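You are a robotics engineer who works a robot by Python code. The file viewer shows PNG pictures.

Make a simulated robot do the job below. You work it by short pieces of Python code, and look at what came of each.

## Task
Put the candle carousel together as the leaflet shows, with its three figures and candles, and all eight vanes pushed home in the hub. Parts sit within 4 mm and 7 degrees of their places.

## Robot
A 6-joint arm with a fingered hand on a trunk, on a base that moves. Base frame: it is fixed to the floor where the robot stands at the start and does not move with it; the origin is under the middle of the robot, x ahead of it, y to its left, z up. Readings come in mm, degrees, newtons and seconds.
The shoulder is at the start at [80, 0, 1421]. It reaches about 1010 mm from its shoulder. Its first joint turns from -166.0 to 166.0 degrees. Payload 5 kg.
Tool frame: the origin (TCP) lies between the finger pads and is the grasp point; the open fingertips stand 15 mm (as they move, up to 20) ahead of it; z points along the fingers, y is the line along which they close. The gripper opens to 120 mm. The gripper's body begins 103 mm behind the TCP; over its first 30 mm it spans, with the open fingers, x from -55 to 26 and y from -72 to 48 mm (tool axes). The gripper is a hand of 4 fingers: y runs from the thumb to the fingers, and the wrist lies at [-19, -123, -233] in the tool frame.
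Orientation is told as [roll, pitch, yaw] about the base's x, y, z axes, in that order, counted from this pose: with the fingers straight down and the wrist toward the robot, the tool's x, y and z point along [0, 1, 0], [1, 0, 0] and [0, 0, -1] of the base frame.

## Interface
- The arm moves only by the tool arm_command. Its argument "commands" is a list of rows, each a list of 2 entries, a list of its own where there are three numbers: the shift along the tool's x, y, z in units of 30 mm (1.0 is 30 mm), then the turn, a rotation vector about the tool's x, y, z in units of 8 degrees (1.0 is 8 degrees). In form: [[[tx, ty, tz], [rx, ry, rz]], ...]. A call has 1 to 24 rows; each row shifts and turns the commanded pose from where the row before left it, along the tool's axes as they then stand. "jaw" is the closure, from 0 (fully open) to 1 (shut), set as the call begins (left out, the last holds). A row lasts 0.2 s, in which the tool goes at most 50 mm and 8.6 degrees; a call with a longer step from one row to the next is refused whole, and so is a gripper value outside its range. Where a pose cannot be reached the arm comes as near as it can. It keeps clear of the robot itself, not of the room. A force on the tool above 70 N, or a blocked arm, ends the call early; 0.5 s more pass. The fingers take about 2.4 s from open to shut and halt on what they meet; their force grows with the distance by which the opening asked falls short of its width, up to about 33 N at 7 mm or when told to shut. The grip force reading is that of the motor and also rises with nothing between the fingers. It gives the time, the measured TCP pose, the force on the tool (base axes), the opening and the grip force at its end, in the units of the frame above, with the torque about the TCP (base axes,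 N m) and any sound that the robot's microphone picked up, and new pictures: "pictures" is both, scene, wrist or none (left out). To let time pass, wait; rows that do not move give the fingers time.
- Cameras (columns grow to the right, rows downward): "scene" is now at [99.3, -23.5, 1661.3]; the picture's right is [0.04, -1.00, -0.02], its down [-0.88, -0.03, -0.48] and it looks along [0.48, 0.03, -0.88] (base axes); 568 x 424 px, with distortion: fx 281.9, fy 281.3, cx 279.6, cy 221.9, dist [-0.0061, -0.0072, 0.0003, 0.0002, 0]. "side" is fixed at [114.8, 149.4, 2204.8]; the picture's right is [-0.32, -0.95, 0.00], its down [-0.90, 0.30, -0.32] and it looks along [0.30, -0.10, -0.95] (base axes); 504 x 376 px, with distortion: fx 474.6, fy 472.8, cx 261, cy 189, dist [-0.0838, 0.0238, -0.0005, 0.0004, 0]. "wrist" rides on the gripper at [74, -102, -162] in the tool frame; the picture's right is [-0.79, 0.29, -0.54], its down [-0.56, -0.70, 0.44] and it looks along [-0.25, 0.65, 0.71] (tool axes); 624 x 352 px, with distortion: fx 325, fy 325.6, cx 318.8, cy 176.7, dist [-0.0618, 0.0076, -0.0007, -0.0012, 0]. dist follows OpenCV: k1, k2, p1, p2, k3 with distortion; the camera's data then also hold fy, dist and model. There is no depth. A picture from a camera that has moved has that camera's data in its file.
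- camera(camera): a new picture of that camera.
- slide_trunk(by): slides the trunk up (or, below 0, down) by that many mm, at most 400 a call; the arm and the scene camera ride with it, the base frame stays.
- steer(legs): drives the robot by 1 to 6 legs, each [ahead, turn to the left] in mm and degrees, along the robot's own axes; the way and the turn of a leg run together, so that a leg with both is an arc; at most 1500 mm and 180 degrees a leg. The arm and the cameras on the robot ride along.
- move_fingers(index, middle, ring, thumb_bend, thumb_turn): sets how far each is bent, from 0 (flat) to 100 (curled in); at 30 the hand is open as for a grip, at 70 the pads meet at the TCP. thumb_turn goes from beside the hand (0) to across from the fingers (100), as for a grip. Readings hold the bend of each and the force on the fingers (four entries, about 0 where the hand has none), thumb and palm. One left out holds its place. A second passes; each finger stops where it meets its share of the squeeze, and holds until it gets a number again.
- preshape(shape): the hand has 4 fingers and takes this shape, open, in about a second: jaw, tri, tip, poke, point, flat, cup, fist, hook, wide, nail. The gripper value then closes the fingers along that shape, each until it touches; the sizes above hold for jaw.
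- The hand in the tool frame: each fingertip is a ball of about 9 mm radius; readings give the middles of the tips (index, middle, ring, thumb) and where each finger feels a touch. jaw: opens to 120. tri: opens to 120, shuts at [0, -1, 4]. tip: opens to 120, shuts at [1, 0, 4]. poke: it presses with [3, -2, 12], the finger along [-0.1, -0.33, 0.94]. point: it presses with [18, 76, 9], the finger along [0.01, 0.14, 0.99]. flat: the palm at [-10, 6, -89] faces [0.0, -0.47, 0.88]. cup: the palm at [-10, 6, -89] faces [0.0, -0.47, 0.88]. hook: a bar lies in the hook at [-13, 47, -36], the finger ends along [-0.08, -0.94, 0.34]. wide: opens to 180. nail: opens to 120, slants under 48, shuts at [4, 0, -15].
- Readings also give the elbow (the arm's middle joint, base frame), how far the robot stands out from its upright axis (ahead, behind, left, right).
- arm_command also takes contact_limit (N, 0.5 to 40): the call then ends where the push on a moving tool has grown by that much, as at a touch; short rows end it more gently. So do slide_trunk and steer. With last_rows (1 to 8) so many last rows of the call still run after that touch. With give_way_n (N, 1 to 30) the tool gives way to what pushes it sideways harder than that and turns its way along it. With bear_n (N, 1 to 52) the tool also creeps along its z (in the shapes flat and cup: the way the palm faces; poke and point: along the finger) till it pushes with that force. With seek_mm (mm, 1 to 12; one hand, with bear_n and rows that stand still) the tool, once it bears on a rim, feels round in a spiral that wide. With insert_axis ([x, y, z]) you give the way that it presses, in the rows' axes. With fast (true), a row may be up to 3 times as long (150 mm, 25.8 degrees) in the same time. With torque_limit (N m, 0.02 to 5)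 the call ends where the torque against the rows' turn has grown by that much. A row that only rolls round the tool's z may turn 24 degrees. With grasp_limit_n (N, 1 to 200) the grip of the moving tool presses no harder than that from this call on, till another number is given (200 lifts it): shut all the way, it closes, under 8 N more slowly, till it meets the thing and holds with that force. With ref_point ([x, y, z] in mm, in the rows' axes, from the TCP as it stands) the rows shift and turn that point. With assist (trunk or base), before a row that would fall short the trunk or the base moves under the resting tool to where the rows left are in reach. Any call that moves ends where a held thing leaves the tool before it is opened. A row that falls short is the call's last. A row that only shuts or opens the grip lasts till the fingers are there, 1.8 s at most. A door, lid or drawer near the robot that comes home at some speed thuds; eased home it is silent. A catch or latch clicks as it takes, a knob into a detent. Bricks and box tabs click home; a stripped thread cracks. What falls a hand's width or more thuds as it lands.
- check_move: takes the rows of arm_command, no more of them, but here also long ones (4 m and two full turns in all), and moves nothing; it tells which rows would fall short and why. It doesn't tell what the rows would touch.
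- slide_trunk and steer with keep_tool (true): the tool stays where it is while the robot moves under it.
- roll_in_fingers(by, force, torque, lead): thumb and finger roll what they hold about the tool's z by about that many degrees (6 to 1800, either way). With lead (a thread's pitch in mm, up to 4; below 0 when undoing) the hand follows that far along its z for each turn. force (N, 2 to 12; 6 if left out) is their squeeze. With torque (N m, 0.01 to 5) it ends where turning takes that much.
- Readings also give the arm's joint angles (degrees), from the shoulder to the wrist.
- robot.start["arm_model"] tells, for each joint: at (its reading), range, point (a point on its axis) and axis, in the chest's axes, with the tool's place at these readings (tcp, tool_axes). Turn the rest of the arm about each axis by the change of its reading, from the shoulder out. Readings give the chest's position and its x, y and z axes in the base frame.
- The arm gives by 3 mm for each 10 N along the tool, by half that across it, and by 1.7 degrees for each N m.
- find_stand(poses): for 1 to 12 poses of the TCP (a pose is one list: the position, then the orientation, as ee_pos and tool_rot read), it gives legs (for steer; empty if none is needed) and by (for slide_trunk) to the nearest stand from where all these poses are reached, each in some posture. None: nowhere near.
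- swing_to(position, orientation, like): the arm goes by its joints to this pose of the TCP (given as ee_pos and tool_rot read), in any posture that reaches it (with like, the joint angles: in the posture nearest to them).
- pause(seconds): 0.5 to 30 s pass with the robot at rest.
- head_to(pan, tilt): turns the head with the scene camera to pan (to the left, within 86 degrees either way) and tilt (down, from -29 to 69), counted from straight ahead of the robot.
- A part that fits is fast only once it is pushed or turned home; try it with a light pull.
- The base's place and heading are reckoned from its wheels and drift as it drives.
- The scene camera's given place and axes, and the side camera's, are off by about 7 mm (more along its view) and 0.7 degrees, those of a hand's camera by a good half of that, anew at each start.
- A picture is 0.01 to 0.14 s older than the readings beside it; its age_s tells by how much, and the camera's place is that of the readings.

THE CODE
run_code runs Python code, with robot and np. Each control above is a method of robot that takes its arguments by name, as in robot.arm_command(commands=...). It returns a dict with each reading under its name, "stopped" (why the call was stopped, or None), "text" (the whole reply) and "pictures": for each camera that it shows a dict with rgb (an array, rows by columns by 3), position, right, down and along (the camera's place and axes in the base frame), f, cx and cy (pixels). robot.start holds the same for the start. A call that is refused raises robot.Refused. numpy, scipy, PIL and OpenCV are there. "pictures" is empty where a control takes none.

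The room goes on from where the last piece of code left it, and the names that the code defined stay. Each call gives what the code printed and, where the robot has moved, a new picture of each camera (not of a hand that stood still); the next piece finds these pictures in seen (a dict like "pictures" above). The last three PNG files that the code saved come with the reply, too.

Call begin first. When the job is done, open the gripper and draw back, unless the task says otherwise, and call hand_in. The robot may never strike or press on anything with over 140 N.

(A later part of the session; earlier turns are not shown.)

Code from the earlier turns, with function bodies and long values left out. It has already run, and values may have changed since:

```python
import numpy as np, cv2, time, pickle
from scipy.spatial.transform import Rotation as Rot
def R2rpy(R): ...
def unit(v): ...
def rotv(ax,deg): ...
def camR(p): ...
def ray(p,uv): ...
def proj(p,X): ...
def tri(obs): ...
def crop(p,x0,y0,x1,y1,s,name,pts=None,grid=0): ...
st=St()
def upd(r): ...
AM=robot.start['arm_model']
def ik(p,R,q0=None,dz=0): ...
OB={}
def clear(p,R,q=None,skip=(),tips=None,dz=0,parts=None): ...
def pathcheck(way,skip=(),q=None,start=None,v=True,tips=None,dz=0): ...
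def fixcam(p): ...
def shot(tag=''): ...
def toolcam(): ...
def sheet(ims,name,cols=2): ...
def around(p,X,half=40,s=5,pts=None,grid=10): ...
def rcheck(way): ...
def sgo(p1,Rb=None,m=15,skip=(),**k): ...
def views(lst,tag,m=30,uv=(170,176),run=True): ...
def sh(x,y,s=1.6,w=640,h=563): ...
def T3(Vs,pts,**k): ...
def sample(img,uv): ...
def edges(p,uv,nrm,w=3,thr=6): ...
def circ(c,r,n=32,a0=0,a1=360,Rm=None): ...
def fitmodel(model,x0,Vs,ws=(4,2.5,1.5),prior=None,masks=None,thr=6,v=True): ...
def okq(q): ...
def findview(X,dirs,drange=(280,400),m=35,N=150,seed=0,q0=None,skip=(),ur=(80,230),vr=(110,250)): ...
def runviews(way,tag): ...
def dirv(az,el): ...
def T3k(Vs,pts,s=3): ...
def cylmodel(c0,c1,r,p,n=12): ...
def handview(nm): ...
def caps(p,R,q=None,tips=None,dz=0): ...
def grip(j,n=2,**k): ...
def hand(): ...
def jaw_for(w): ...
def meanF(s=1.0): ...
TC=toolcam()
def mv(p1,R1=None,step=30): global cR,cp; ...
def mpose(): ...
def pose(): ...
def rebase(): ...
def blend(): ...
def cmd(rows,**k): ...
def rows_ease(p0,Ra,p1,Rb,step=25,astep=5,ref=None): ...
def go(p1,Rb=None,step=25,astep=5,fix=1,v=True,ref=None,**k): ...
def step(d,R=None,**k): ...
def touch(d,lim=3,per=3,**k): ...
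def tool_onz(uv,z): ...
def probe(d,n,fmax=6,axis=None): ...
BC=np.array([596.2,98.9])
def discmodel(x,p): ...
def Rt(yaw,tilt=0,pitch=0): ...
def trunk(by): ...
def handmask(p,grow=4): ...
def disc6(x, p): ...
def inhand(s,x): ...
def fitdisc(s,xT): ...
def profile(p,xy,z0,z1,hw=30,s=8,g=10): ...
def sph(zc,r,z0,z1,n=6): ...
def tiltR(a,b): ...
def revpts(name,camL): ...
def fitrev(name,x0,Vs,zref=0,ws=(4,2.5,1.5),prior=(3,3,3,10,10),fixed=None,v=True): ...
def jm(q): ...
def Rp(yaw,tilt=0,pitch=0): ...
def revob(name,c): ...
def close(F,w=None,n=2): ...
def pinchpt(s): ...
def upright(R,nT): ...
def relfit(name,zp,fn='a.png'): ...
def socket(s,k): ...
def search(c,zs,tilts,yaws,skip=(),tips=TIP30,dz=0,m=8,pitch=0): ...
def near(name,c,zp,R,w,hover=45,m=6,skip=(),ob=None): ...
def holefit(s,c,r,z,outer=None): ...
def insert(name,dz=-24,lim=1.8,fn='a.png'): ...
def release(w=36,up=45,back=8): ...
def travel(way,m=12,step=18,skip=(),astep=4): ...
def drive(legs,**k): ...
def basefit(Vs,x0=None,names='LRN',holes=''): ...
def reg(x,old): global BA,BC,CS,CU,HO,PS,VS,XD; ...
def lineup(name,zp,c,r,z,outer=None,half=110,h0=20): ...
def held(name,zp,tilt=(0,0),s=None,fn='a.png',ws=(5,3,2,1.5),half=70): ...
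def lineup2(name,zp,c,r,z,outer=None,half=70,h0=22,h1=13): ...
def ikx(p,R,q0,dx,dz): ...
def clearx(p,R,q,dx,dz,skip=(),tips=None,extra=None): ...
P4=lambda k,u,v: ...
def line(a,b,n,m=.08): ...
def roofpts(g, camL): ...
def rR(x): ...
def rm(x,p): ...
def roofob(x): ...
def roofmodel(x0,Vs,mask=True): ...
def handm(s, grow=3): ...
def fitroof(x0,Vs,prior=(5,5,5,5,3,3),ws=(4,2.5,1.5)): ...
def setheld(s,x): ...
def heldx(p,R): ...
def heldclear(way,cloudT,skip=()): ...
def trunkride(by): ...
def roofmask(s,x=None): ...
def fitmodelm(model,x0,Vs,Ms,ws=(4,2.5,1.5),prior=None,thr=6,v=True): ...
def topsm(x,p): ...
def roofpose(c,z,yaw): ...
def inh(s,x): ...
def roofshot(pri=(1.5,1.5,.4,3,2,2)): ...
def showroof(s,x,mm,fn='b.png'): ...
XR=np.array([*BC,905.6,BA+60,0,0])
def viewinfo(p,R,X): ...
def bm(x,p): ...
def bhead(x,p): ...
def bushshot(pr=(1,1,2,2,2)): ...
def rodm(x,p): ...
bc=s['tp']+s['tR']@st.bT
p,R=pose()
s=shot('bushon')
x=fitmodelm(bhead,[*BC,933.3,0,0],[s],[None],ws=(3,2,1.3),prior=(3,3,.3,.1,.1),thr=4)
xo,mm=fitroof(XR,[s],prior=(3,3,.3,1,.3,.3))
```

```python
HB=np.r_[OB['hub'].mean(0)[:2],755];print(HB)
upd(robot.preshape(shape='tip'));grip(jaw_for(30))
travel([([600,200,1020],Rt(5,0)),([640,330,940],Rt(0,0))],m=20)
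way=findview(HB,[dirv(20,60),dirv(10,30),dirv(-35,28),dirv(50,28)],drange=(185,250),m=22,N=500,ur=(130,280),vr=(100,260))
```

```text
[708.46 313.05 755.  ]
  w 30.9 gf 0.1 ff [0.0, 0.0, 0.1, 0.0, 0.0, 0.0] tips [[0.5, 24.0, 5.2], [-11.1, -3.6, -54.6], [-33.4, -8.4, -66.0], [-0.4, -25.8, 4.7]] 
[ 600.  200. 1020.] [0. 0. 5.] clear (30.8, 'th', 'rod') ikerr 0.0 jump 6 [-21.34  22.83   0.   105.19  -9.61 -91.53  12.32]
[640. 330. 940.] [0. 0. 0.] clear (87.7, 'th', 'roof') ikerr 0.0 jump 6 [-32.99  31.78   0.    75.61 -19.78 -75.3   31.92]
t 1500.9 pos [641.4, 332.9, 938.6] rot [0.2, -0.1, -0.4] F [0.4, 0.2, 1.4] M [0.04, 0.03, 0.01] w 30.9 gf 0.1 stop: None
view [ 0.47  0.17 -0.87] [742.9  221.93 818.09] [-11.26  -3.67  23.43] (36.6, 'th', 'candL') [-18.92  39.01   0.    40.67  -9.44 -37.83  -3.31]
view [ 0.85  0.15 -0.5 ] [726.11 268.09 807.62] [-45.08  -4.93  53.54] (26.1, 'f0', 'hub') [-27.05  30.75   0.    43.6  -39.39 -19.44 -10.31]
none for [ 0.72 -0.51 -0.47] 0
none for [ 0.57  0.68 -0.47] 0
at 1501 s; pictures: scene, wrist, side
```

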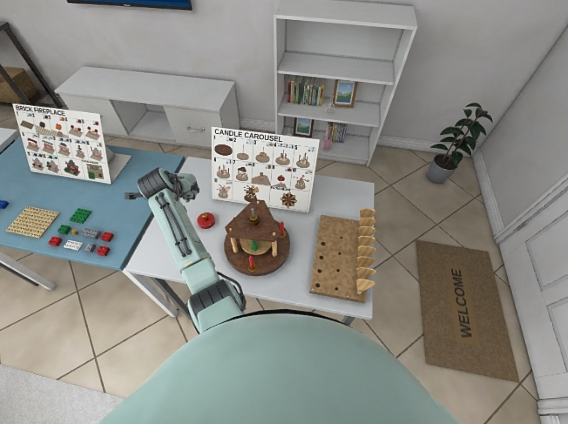

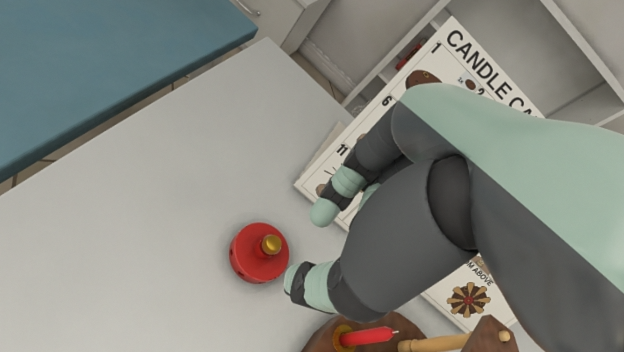

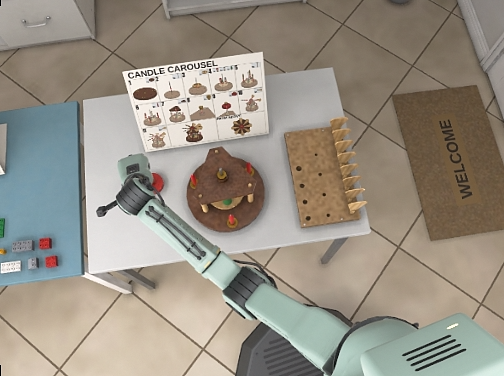

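```python
p,R=pose();q,e=ik(p,R,None,-130);print(q,e,clear(p,R,q,dz=-130))
trunk(-130)
H=[shot('hub')]
way=findview(HB,[dirv(-20,55),dirv(-45,30),dirv(-10,25),dirv(25,25)],drange=(180,260),m=22,N=900,ur=(100,280),vr=(60,280))
```

```text
[-33.04  38.22   0.    87.1  -19.15 -92.23  25.99] 2.5090434450974584e-12 (133.1, 'f2', 'roof')
t 1504.5 pos [641.0, 330.6, 938.7] rot [0.3, -0.1, -0.4] F [-0.4, -0.4, 0.2] M [-0.01, -0.03, -0.02] w 30.9 gf 0.1 stop: None
[-54.3, 0.1, 1314.6] [-32.9, 38.1, 0.0, 86.1, -19.0, -91.0, 26.7]
view [ 0.54 -0.2  -0.82] [720.88 218.2  809.81] [-19.04 -12.46  -4.72] (37.7, 'th', 'candL') [-29.06  35.19   0.    62.67 -43.7  -66.2   35.43]
view [ 0.61 -0.61 -0.5 ] [679.28 249.42 788.13] [-29.22 -21.88 -17.5 ] (24.9, 'th', 'table') [-39.15  45.72   0.    31.87 -67.27 -77.16  68.35]
view [ 0.89 -0.16 -0.42] [712.92 223.18 848.24] [-53.89 -28.    23.13] (30.3, 'th', 'candL') [-35.26  26.08   0.    64.82 -80.36 -52.65  37.51]
view [ 0.82  0.38 -0.42] [701.04 392.86 833.63] [-79.36  21.61 103.97] (30.2, 'cam', 'table') [ -27.98   24.11    0.     69.9    36.56  -31.   -141.67]
at 1504 s; pictures: scene, wrist, side
```

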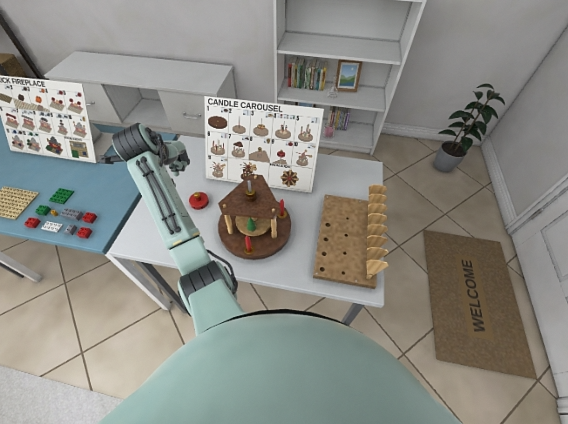

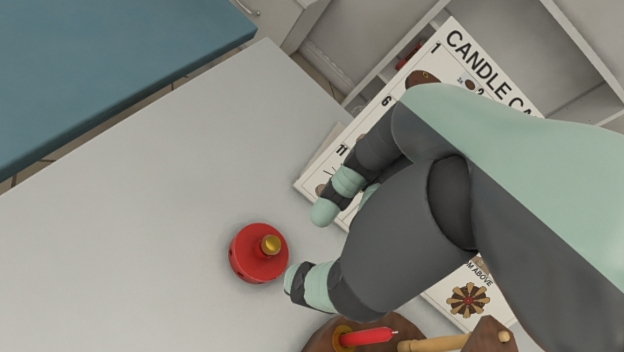

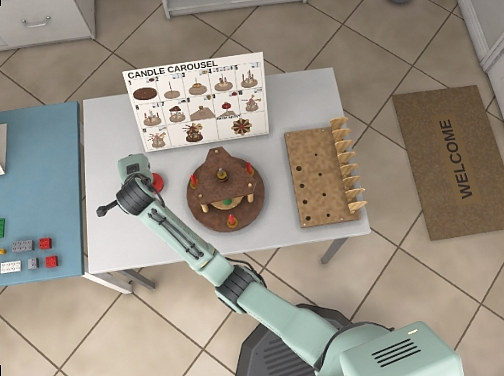

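```python
def viewsearch(X,az,el,dr=(160,240),ur=(60,280),vr=(40,320),m=30,N=4000,seed=1,cond=None,skip=(),tol=(10,4)):
    rng=np.random.default_rng(seed);c=[];q0=np.array(st.r['joint angles']);R0_=pose()[1];Rc=camR(TC)
    for i in range(N):
        dw=dirv(az+rng.uniform(-tol[0],tol[0]),el+rng.uniform(-tol[1],tol[1]))
        uv=(rng.uniform(*ur),rng.uniform(*vr));dc=Rc@unit([(uv[0]-318.8)/325,(uv[1]-176.7)/325,1]);d=rng.uniform(*dr)
        R=rotv(dw,rng.uniform(-180,180))@Rot.align_vectors([dw],[dc])[0].as_matrix()
        if np.degrees(Rot.from_matrix(R0_.T@R).magnitude())>95: continue
        p=np.array(X)-dw*d-R@TC['position']
        if cond and not cond(p,R): continue
        cl=clear(p,R,skip=skip)
        if cl[0]<m: continue
        q,e=ik(p,R,q0)
        if e>.5 or jm(q)<6: continue
        cl=clear(p,R,q,skip=skip)
        if cl[0]<m: continue
        c.append((d+.6*np.abs(q-q0).max(),p,R,q,cl))
        if len(c)>25:break
    c.sort(key=lambda a:a[0])
    if not c: print('none',az,el);return None
    _,p,R,q,cl=c[0];print(az,el,np.round(p),np.round(R2rpy(R)),np.round(q),cl,viewinfo(p,R,X));return p,R
cond=lambda p,R:p[1]>262
VV=[viewsearch(HB,az,el,cond=cond,N=1500) for az,el in ((-30,30),(-70,28),(10,28))]
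```

```text
-30 30 [779. 299. 854.] [-64.  -8.  40.] [-35.  42.   0.  42. -75. -43.  17.] (63.5, 'th', 'hub') ('px', array([ 83., 223.]), 'dist 164 el 33 az -24')
none -70 28
10 28 [778. 296. 854.] [-54. -27.  54.] [-27.  29.   0.  63. -56. -16.   9.] (30.0, 'wrist', 'roof') ('px', array([ 81., 250.]), 'dist 162 el 32 az 1')
at 1504 s; pictures: none, as the robot has not moved
```

```python
p1,R1=VV[0]
Rm_=Rot.from_matrix([pose()[1],R1]).mean().as_matrix()
way=[([715,300,850],Rm_),(p1,R1),(p1+[-30,-10,-22],R1)]
for p,R in way: print(viewinfo(p,R,HB))
o=pathcheck(way);print(rcheck([(np.array(a,float),b) for a,b in way]))
if min(a[0][0] for a in o)>28 and max(a[2] for a in o)<30:
    for p,R in way:
        go(p,R,fix=0,v=False,step=15,astep=3.5);H.append(shot('hub'))
    sheet([around(s,HB+[0,0,5],75,6) for s in H],'a.png',2)
```

```text
('px', array([186., 252.]), 'dist 253 el 45 az -29')
('px', array([ 83., 223.]), 'dist 164 el 33 az -24')
('px', array([170., 195.]), 'dist 176 el 23 az -16')
[715. 300. 850.] [-30.82 -10.13  18.59] clear (45.4, 'th', 'hub') ikerr 0.0 jump 5 [-34.86  37.01   0.    64.49 -41.56 -62.84  14.04]
[779.45 299.34 854.33] [-63.76  -8.5   40.21] clear (45.5, 'th', 'hub') ikerr 0.0 jump 8 [-35.41  42.09   0.    41.64 -75.31 -42.55  16.66]
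[749.45 289.34 832.33] [-63.76  -8.5   40.21] clear (41.8, 'th', 'hub') ikerr 0.0 jump 4 [-36.24  35.81   0.    49.47 -73.87 -43.77  14.8 ]
(True, 'every row is in reach')
at 1516 s; pictures: scene, wrist, side, a.png
```

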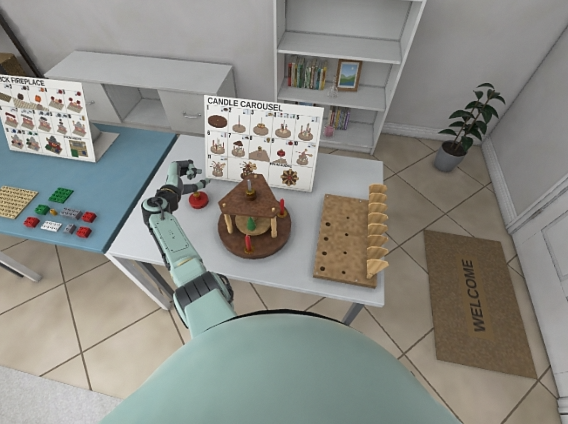

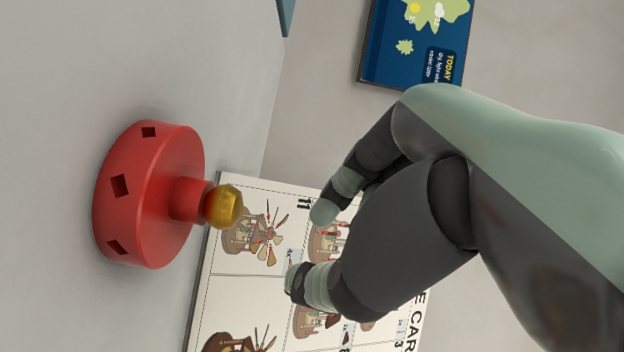

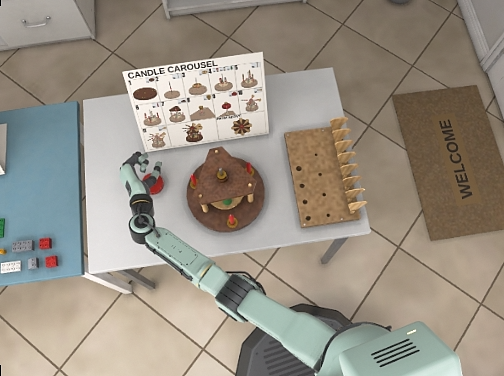

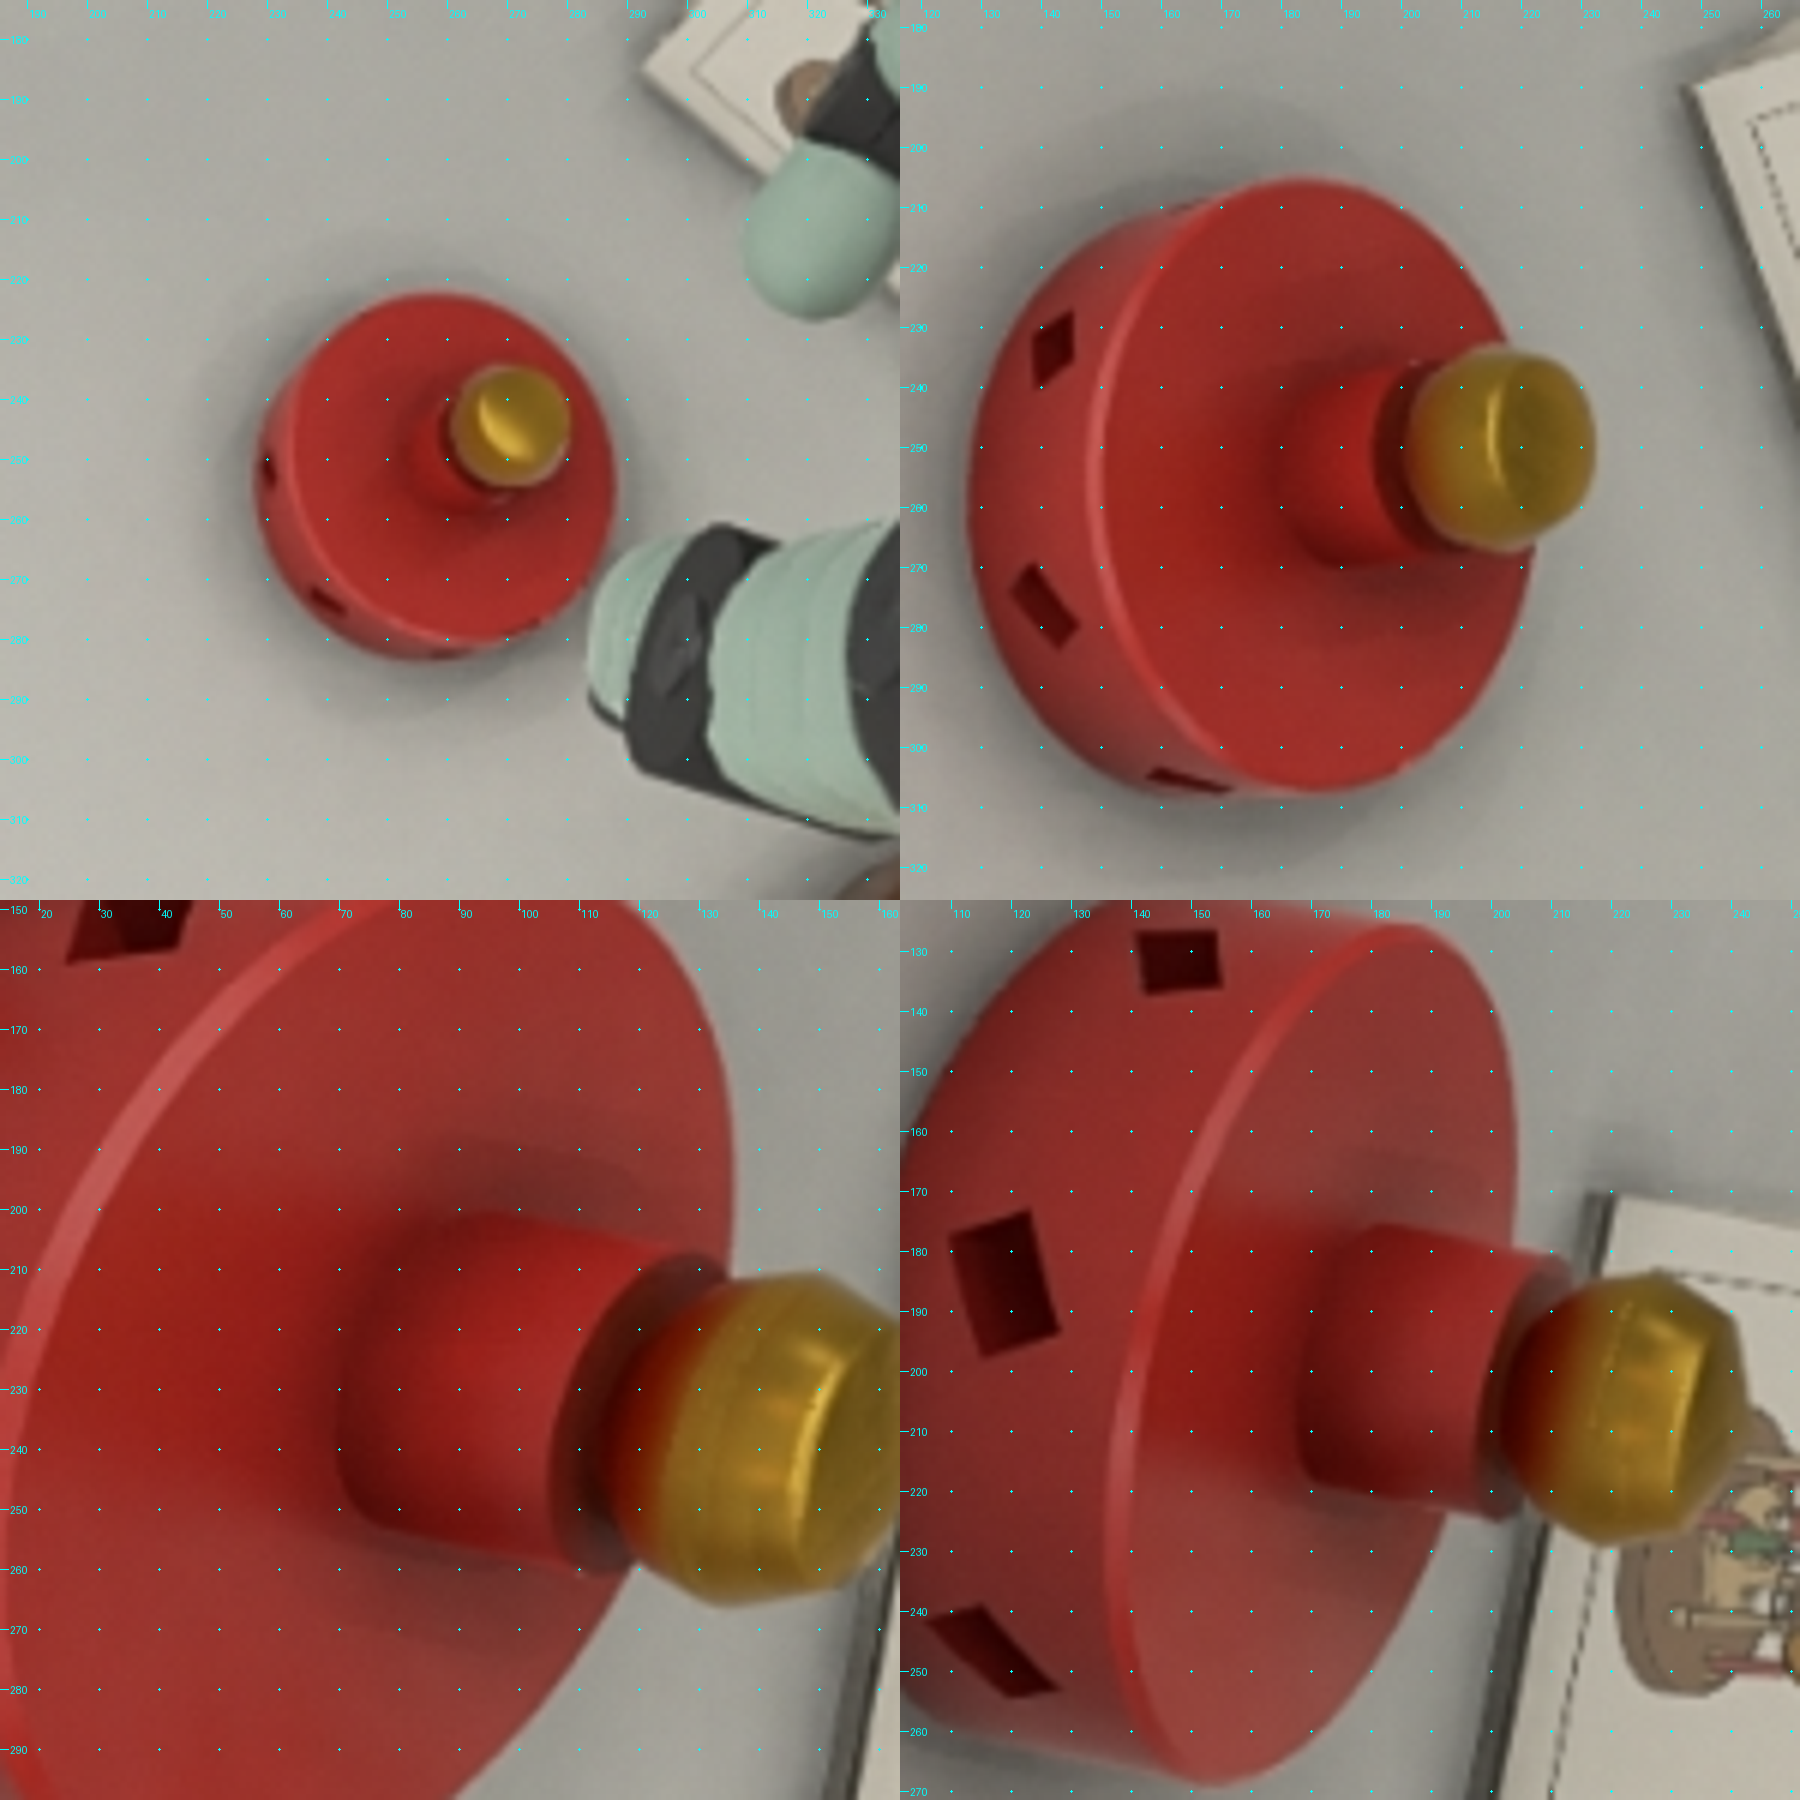

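```python
def hubc(x,p):
    c=np.r_[x[:2],0];az=np.degrees(np.arctan2(*(p['position']-c)[1::-1]));zb,zt,Rr=x[2:5]
    M=[circ([x[0],x[1],zb+.6],Rr-.2,20,az-65,az+65),circ([x[0],x[1],zt-.2],Rr-.6,10,az+80,az+150),circ([x[0],x[1],zt-.2],Rr-.6,10,az-150,az-80)]
    D=np.hypot(*(p['position']-c)[:2])
    for r,z0,z1 in ((Rr,zb+3,zt-3),(x[5],zt+3,x[6]-2)):
        for sg in (1,-1):
            a=np.radians(az)+sg*np.arccos(r/D);b=c+r*np.array([np.cos(a),np.sin(a),0]);M.append(line(b+[0,0,z0],b+[0,0,z1],6))
    M.append(circ([x[0],x[1],x[6]],x[5],10,az-70,az+70))
    return np.vstack([a[0] for a in M]),np.vstack([a[1] for a in M])
kn=tri([(H[0],(270.5,244.5)),(H[1],(216.7,250)),(H[2],(139,238)),(H[3],(222,206))]);print(kn)
xh=fitmodel(hubc,[*kn[0][:2],740.5,763,35,10.5,779],H,ws=(8,5,3,2,1.5),thr=5)
sheet([crop(s,*(np.array(proj(s,HB+[0,0,8]))-105),*(np.array(proj(s,HB+[0,0,8]))+105),4,None,pts=proj(s,hubc(xh,s)[0]),grid=10) for s in H],'a.png',2)
def oncyl(p,uv,c,r):
    o,d=ray(p,uv);a=d[:2]@d[:2];b=(o[:2]-c[:2])@d[:2];cc=(o[:2]-c[:2])@(o[:2]-c[:2])-r*r;t=(-b-np.sqrt(b*b-a*cc))/a;X=o+t*d
    return np.degrees(np.arctan2(X[1]-c[1],X[0]-c[0])),X[2]
for uv in ((109.5,177.3),(123,173),(128,193.5),(115.3,197.7)): print(oncyl(H[3],uv,xh,xh[4]))
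for uv in ((140.8,126.5),(154.2,126.5),(155,136),(142,137.3)): print(oncyl(H[3],uv,xh,xh[4]))
```

```text
(array([707.06, 312.58, 782.49]), array([0.54, 0.59, 0.37, 1.02]))
fit [705.13 313.43 741.92 761.75  34.7   10.31 780.1 ] med [0.9, 0.41, 0.41, 0.52]
(np.float64(158.59040076817266), np.float64(747.4577866303489))
(np.float64(154.22809445280745), np.float64(751.94311593421))
(np.float64(166.12959772499184), np.float64(756.1351163424667))
(np.float64(170.25767507251575), np.float64(751.6722462982927))
(np.float64(112.4580055355644), np.float64(746.8339701478332))
(np.float64(108.27871090220032), np.float64(751.458322039765))
(np.float64(120.92257015492632), np.float64(755.8554636661327))
(np.float64(124.90575931052358), np.float64(751.5343546352959))
at 1516 s; pictures: a.png
```

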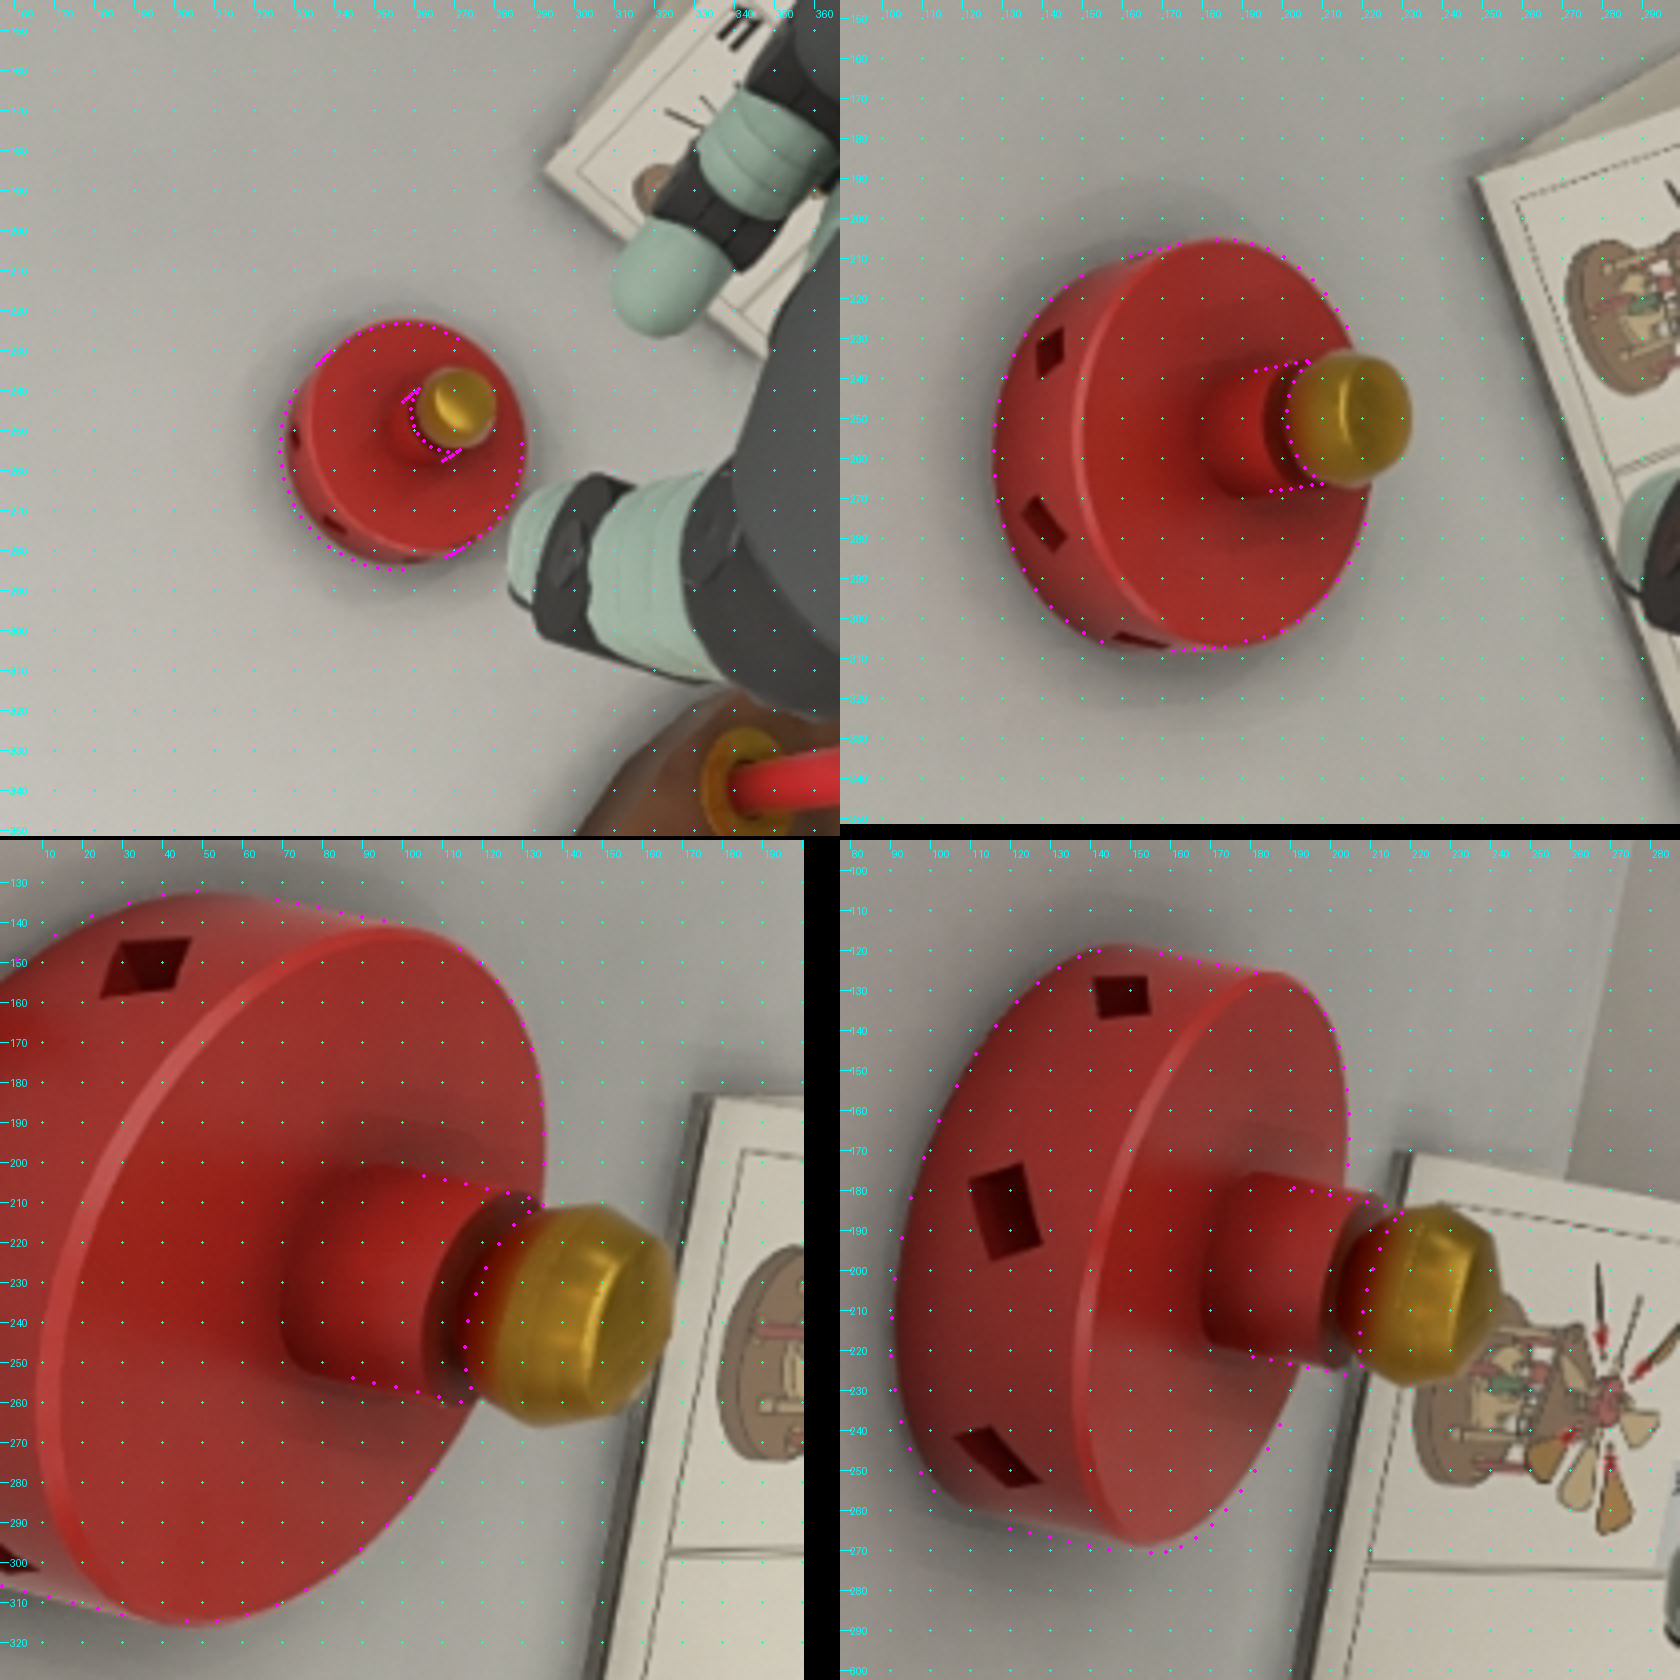

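```python
def slotpts(Rr,w,h,al,az,n=5,m=.15):
    ca,sa=np.cos(np.radians(al)),np.sin(np.radians(al));C=[np.array([a*w/2*ca-b*h/2*sa,a*w/2*sa+b*h/2*ca]) for a,b in((-1,-1),(1,-1),(1,1),(-1,1))]
    X=[];T=[];er=np.array([np.cos(np.radians(az)),np.sin(np.radians(az)),0]);et=np.cross([0,0,1],er)
    for i in range(4):
        a,b=C[i],C[(i+1)%4];k=n if i%2==0 else max(2,n-2)
        for t in np.linspace(m,1-m,k):
            u,v=a+t*(b-a);du,dv=unit(b-a);r=np.sqrt(Rr*Rr-u*u)
            X.append(er*r+et*u+[0,0,v]);T.append(unit(et*du+[0,0,dv]-er*u/r*du))
    return np.array(X),np.array(T)
def hubpts(g,camL,az0=0,slots=True,neck=True):
    # frame: origin at slot height on the axis. g: R, below, above, neck r, neck top, slot w, h, tilt
    Rr,hb,ht,nr,nt,w,h,al=g;az=np.degrees(np.arctan2(camL[1],camL[0]));D=np.hypot(*camL[:2])
    M=[circ([0,0,-hb+.6],Rr-.2,20,az-65,az+65),circ([0,0,ht-.2],Rr-.6,10,az+85,az+145),circ([0,0,ht-.2],Rr-.6,10,az-145,az-85)]
    for r,z0,z1 in ((Rr,-hb+3,ht-3),(nr,ht+3,nt-2))[:1+neck]:
        for sg in (1,-1):
            a=np.radians(az)+sg*np.arccos(r/D);b=r*np.array([np.cos(a),np.sin(a),0]);M.append(line(b+[0,0,z0],b+[0,0,z1],6))
    if neck: M.append(circ([0,0,nt],nr,10,az-70,az+70))
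    if slots is True: slots=[k for k in range(8) if abs((az0+45*k-az+180)%360-180)<58]
    for k in slots or []: M.append(slotpts(Rr,w,h,al,az0+45*k))
    return np.vstack([a[0] for a in M]),np.vstack([a[1] for a in M])
HG0=np.array([34.3,10.5,10.3,10.3,24,8.4,5.2,30]);x0=np.r_[705.8,313.3,751.6,162,HG0,np.zeros(9)]
Hs=H[1:];CLh={id(p):p['position']-x0[:3] for p in Hs};idx={id(p):i for i,p in enumerate(Hs)}
SL={id(p):[k for k in range(8) if abs((162+45*k-np.degrees(np.arctan2(*CLh[id(p)][1::-1]))+180)%360-180)<58] for p in Hs}
def hm2(x,p):
    X,T=hubpts(x[4:12],CLh[id(p)],x[3],SL[id(p)]);i=idx[id(p)];return X+x[:3]+x[12+3*i:15+3*i],T
xh=fitmodelm(hm2,x0,Hs,[None]*3,ws=(4,3,2,1.5,1.2),prior=[5,5,5,10,3,3,3,3,3,2,2,10]+[.25]*9,thr=5)
sheet([crop(s,*(np.array(proj(s,HB+[0,0,8]))-105),*(np.array(proj(s,HB+[0,0,8]))+105),4,None,pts=proj(s,hm2(xh,s)[0]),grid=10) for s in Hs],'a.png',2)
```

```text
fit [705.01 313.59 752.06 163.66  34.61   9.88   9.56  10.72  23.67   8.32   5.33  29.77  -0.52  -0.15   0.01  -0.03  -0.14   0.45   0.77   0.42  -0.52] med [(0.11, 117), (0.13, 75), (0.13, 115)]
at 1516 s; pictures: a.png
```

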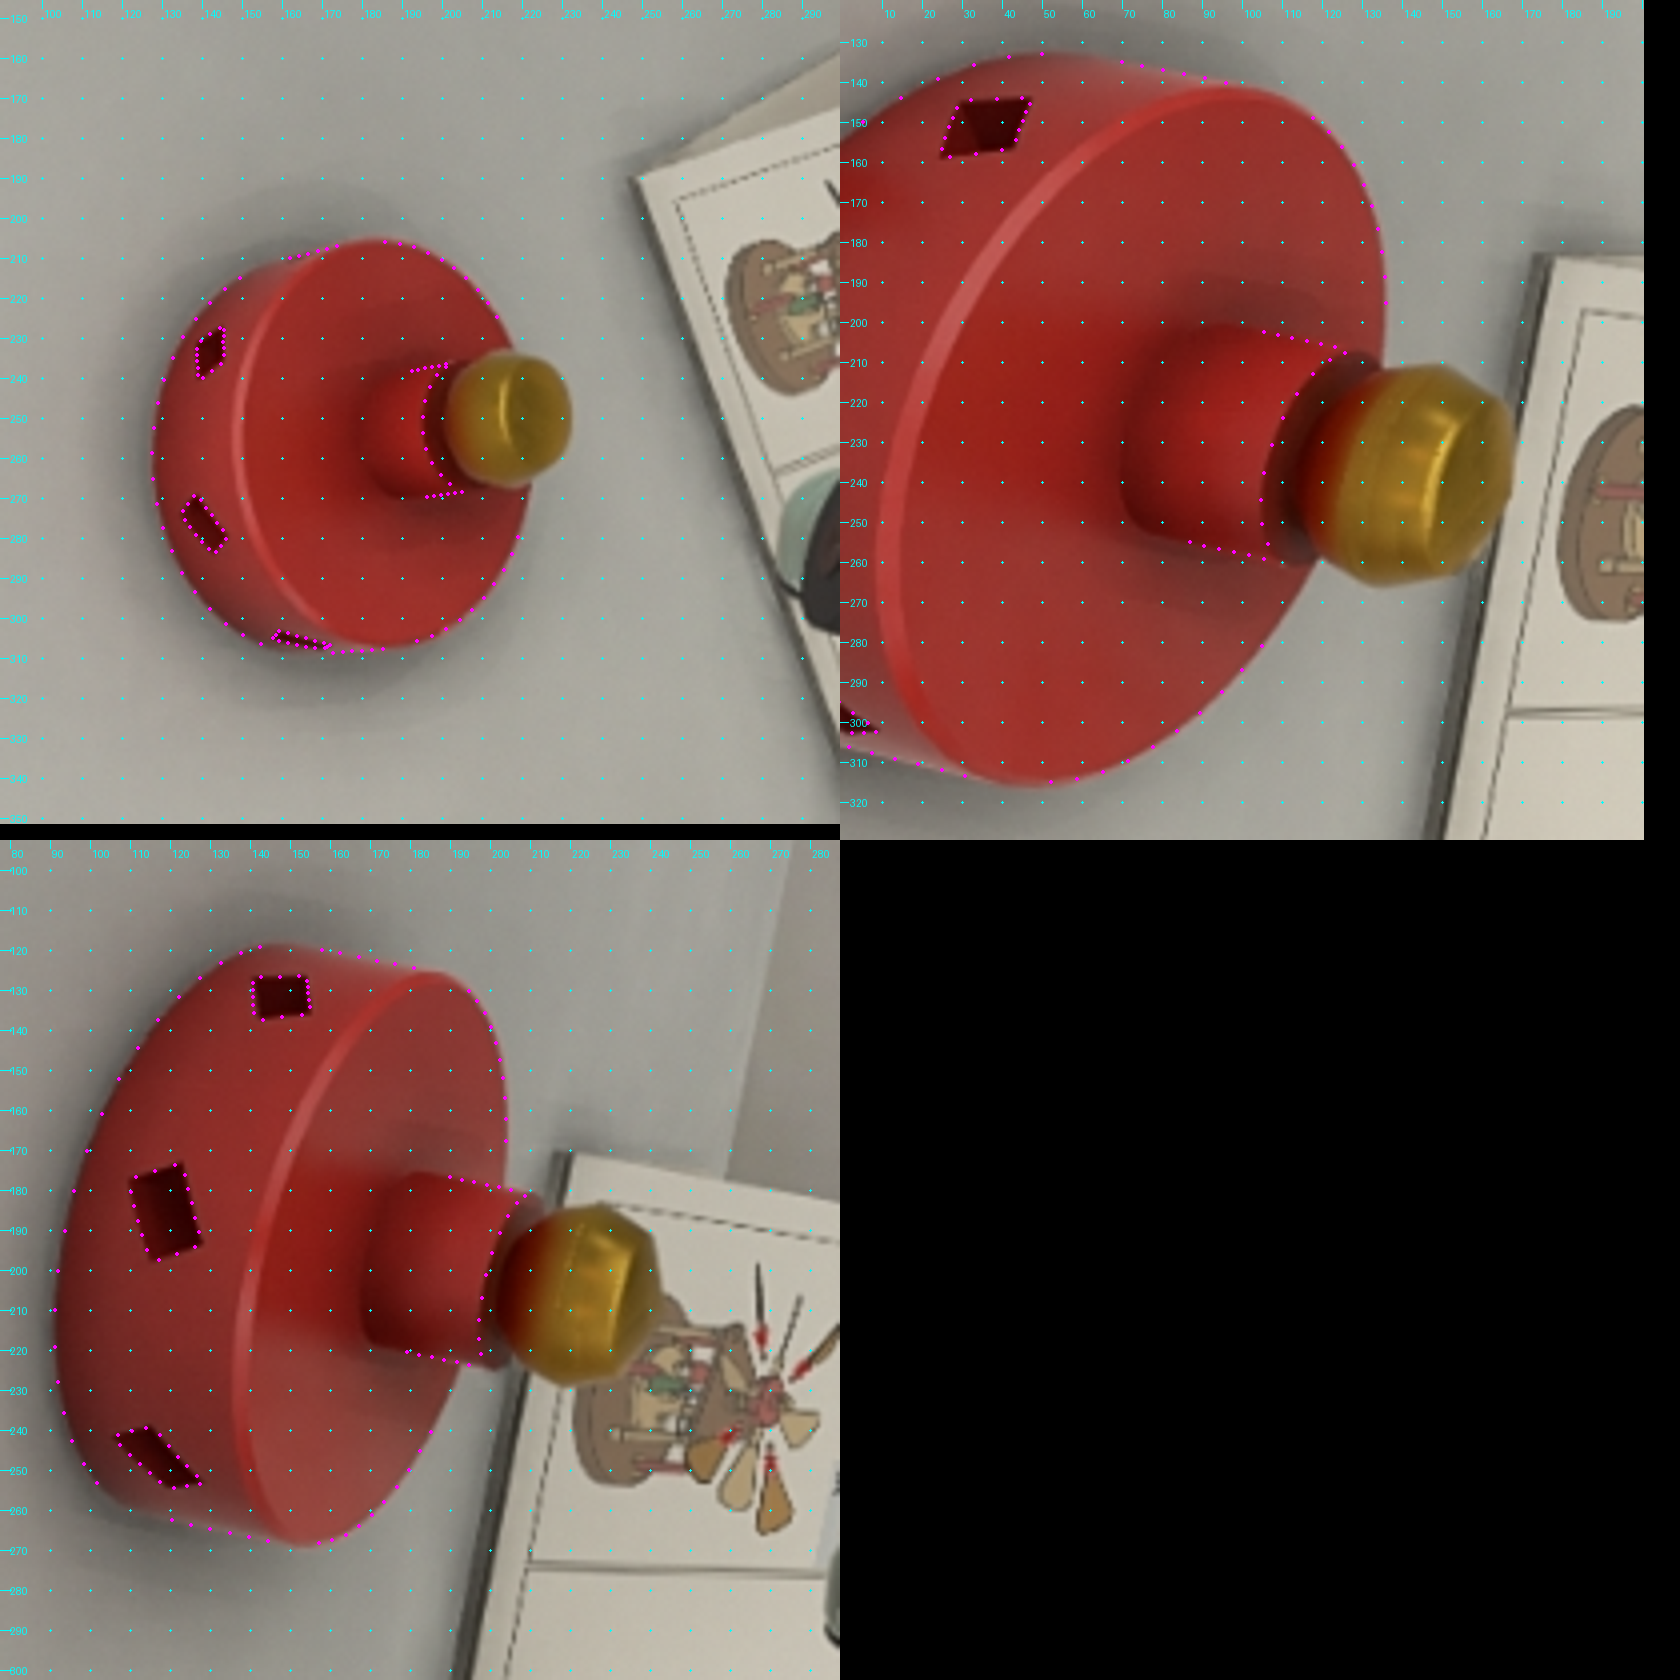

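```python
HG=np.array([34.6,9.9,9.6,10.7,23.7,8.32,5.33,30.]);XH=np.array([705.1,313.6,752.0,163.7])
def vaneR(az,opt,beta=0):
    er=np.array([np.cos(np.radians(az)),np.sin(np.radians(az)),0]);et=np.cross([0,0,1],er);n=np.array([0,0,1])*np.cos(np.pi/6)-et*.5
    z=-er;y=n*opt;x=np.cross(y,z);return np.c_[x,y,z]@rotv([0,1,0],-beta),er
seeds=[np.array([a,20,0,110,b,c,d],float) for a in(-30,30) for b,c in((0,-60),(0,60),(90,60),(-90,60),(90,-60),(-90,-60)) for d in (-90,90)]
def allik(p,R,dx=0,dz=0):
    out=[]
    for q0 in seeds:
        q,e=ikx(p,R,q0,dx,dz)
        if e<.3 and not any(np.abs(q-o).max()<3 for o in out): out.append(q)
    return out
print(AM['range'],st.r['chest position'])
t0=time.time()
for opt in (1,-1):
  for az in (129.4,174.4,219.4,264.4):
    R,er=vaneR(az,opt);p=np.r_[BC,968]+er*140
    for dz in (0,130):
        print(opt,az,dz,[(np.round(q).astype(int).tolist(),round(jm(q))) for q in allik(p,R,0,dz)])
print(time.time()-t0)
```

```text
[[-164.0, 164.0], [-66.0, 124.0], [0.0, 0.0], [2.0, 147.0], [-164.0, 164.0], [-115.0, 115.0], [-172.0, 172.0]] [-53.9, -0.3, 1311.0]
1 129.4 0 [([-51, 8, 0, 82, 58, 82, -121], 16), ([-51, 8, 0, 82, -122, -82, 59], 16)]
1 129.4 130 [([-51, 16, 0, 48, -123, -96, 81], 17), ([-51, 16, 0, 48, 57, 96, -99], 17)]
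1 174.4 0 [([-17, -25, 0, 113, 2, 34, -38], -17)]
1 174.4 130 [([-17, -19, 0, 86, 1, 55, -37], -11)]
1 219.4 0 [([30, 2, 0, 90, 122, -90, -124], 10), ([30, 2, 0, 90, -58, 90, 56], 10)]
1 219.4 130 [([30, 8, 0, 60, 119, -102, -145], 11), ([30, 8, 0, 60, -61, 102, 35], 11)]
1 264.4 0 []
1 264.4 130 []
-1 129.4 0 []
-1 129.4 130 [([-48, 33, 0, 56, -55, -113, -108], 0), ([-48, 33, 0, 56, 125, 113, 72], 0)]
-1 174.4 0 [([-46, -5, 0, 131, -55, -95, -165], 3), ([-46, -5, 0, 131, 125, 95, 15], 3)]
-1 174.4 130 [([-46, -11, 0, 114, -55, -81, -146], -3), ([-46, -11, 0, 114, 125, 81, 34], -3)]
-1 219.4 0 [([18, -13, 0, 138, 32, -75, 113], -5), ([18, -13, 0, 138, -148, 75, -67], -5)]
-1 219.4 130 [([18, -18, 0, 119, 39, -55, 98], -10), ([18, -18, 0, 119, -141, 55, -82], -10)]
-1 264.4 0 [([29, 25, 0, 91, -117, 106, -105], 7), ([29, 25, 0, 91, 63, -106, 75], 7)]
-1 264.4 130 [([29, 22, 0, 73, -121, 96, -124], 17), ([29, 22, 0, 73, 59, -96, 56], 17)]
17.008768558502197
at 1516 s; pictures: none, as the robot has not moved
```

```python
Rg=Rt(7,0)
OB['hub']=np.vstack([circ([*XH[:2],z],r,16)[0] for z,r in ((743,34.6),(761,34.6),(761,20),(775,10.7),(790,8))])
way=[([740,295,880],R1),([705,313,870],Rg)]
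travel(way,m=25)
upd(robot.preshape(shape='tri'));grip(jaw_for(40))
pg=np.r_[XH[:2],XH[2]+9.6+16.8]-Rg@[0,1.5,0]
pathcheck([(pg,Rg)],skip=('hub','table'))
def hubmodel(x0,Vs,slots=True,neck=True):
    L={}
    for p in Vs: L[id(p)]=hubpts(HG,rR(x0).T@(p['position']-x0[:3]),0,slots,neck)
    def m(x,p):
        X,T=L[id(p)];Rm=rR(x);return X@Rm.T+x[:3],T@Rm.T
    return m
def fithub(x0,s,prior=(3,3,.3,5,.1,.1),ws=(4,2.5,1.5,1.2),mask='hand',slots=True,neck=True,thr=5):
    x0=np.array(x0,float);m=hubmodel(x0,[s],slots,neck)
    x=fitmodelm(m,x0,[s],[handm(s) if isinstance(mask,str) else mask],ws=ws,prior=prior,thr=thr);return x,m(x,s)[0]
go(pg+[0,0,45],Rg,step=10)
s=shot('hub');x,P_=fithub([*XH,0,0],s)
around(s,x[:3],80,6,pts=P_).save('a.png')
```

```text
[740. 295. 880.] [-63.76  -8.5   40.21] clear (62.2, 'th', 'hub') ikerr 0.0 jump 7 [-37.29  33.75   0.    61.76 -64.97 -48.37   2.01]
[705. 313. 870.] [0. 0. 7.] clear (67.0, 'th', 'hub') ikerr 0.0 jump 6 [-27.06  40.78   0.    69.76 -12.23 -74.96  18.85]
t 1524.2 pos [705.4, 312.3, 872.8] rot [-0.2, -0.1, 7.1] F [-0.1, -0.5, 0.0] M [0.04, 0.0, 0.02] w 30.9 gf 0.1 stop: None
  w 39.8 gf 0.1 ff [0.1, 0.0, 0.1, 0.0, 0.0, 0.0] tips [[11.2, 28.3, 5.0], [-11.5, 29.1, 5.4], [-33.4, -8.4, -66.0], [0.3, -30.2, 3.8]] 
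[703.61 313.42 778.4 ] [0. 0. 7.] clear (71.7, 'wrist', 'roof') ikerr 0.0 jump 5 [-27.11  38.7    0.    58.13 -13.49 -61.6   22.18]
t 1531.3 pos [704.7, 312.3, 825.3] rot [-0.2, -0.1, 7.1] F [-0.3, -0.1, -0.5] M [0.04, -0.02, 0.0] w 39.8 gf 0.0 stop: None
fit [706.95 312.67 752.32 163.88   0.15  -0.04] med [(0.18, 97)]
at 1531 s; pictures: scene, wrist, side, a.png
```

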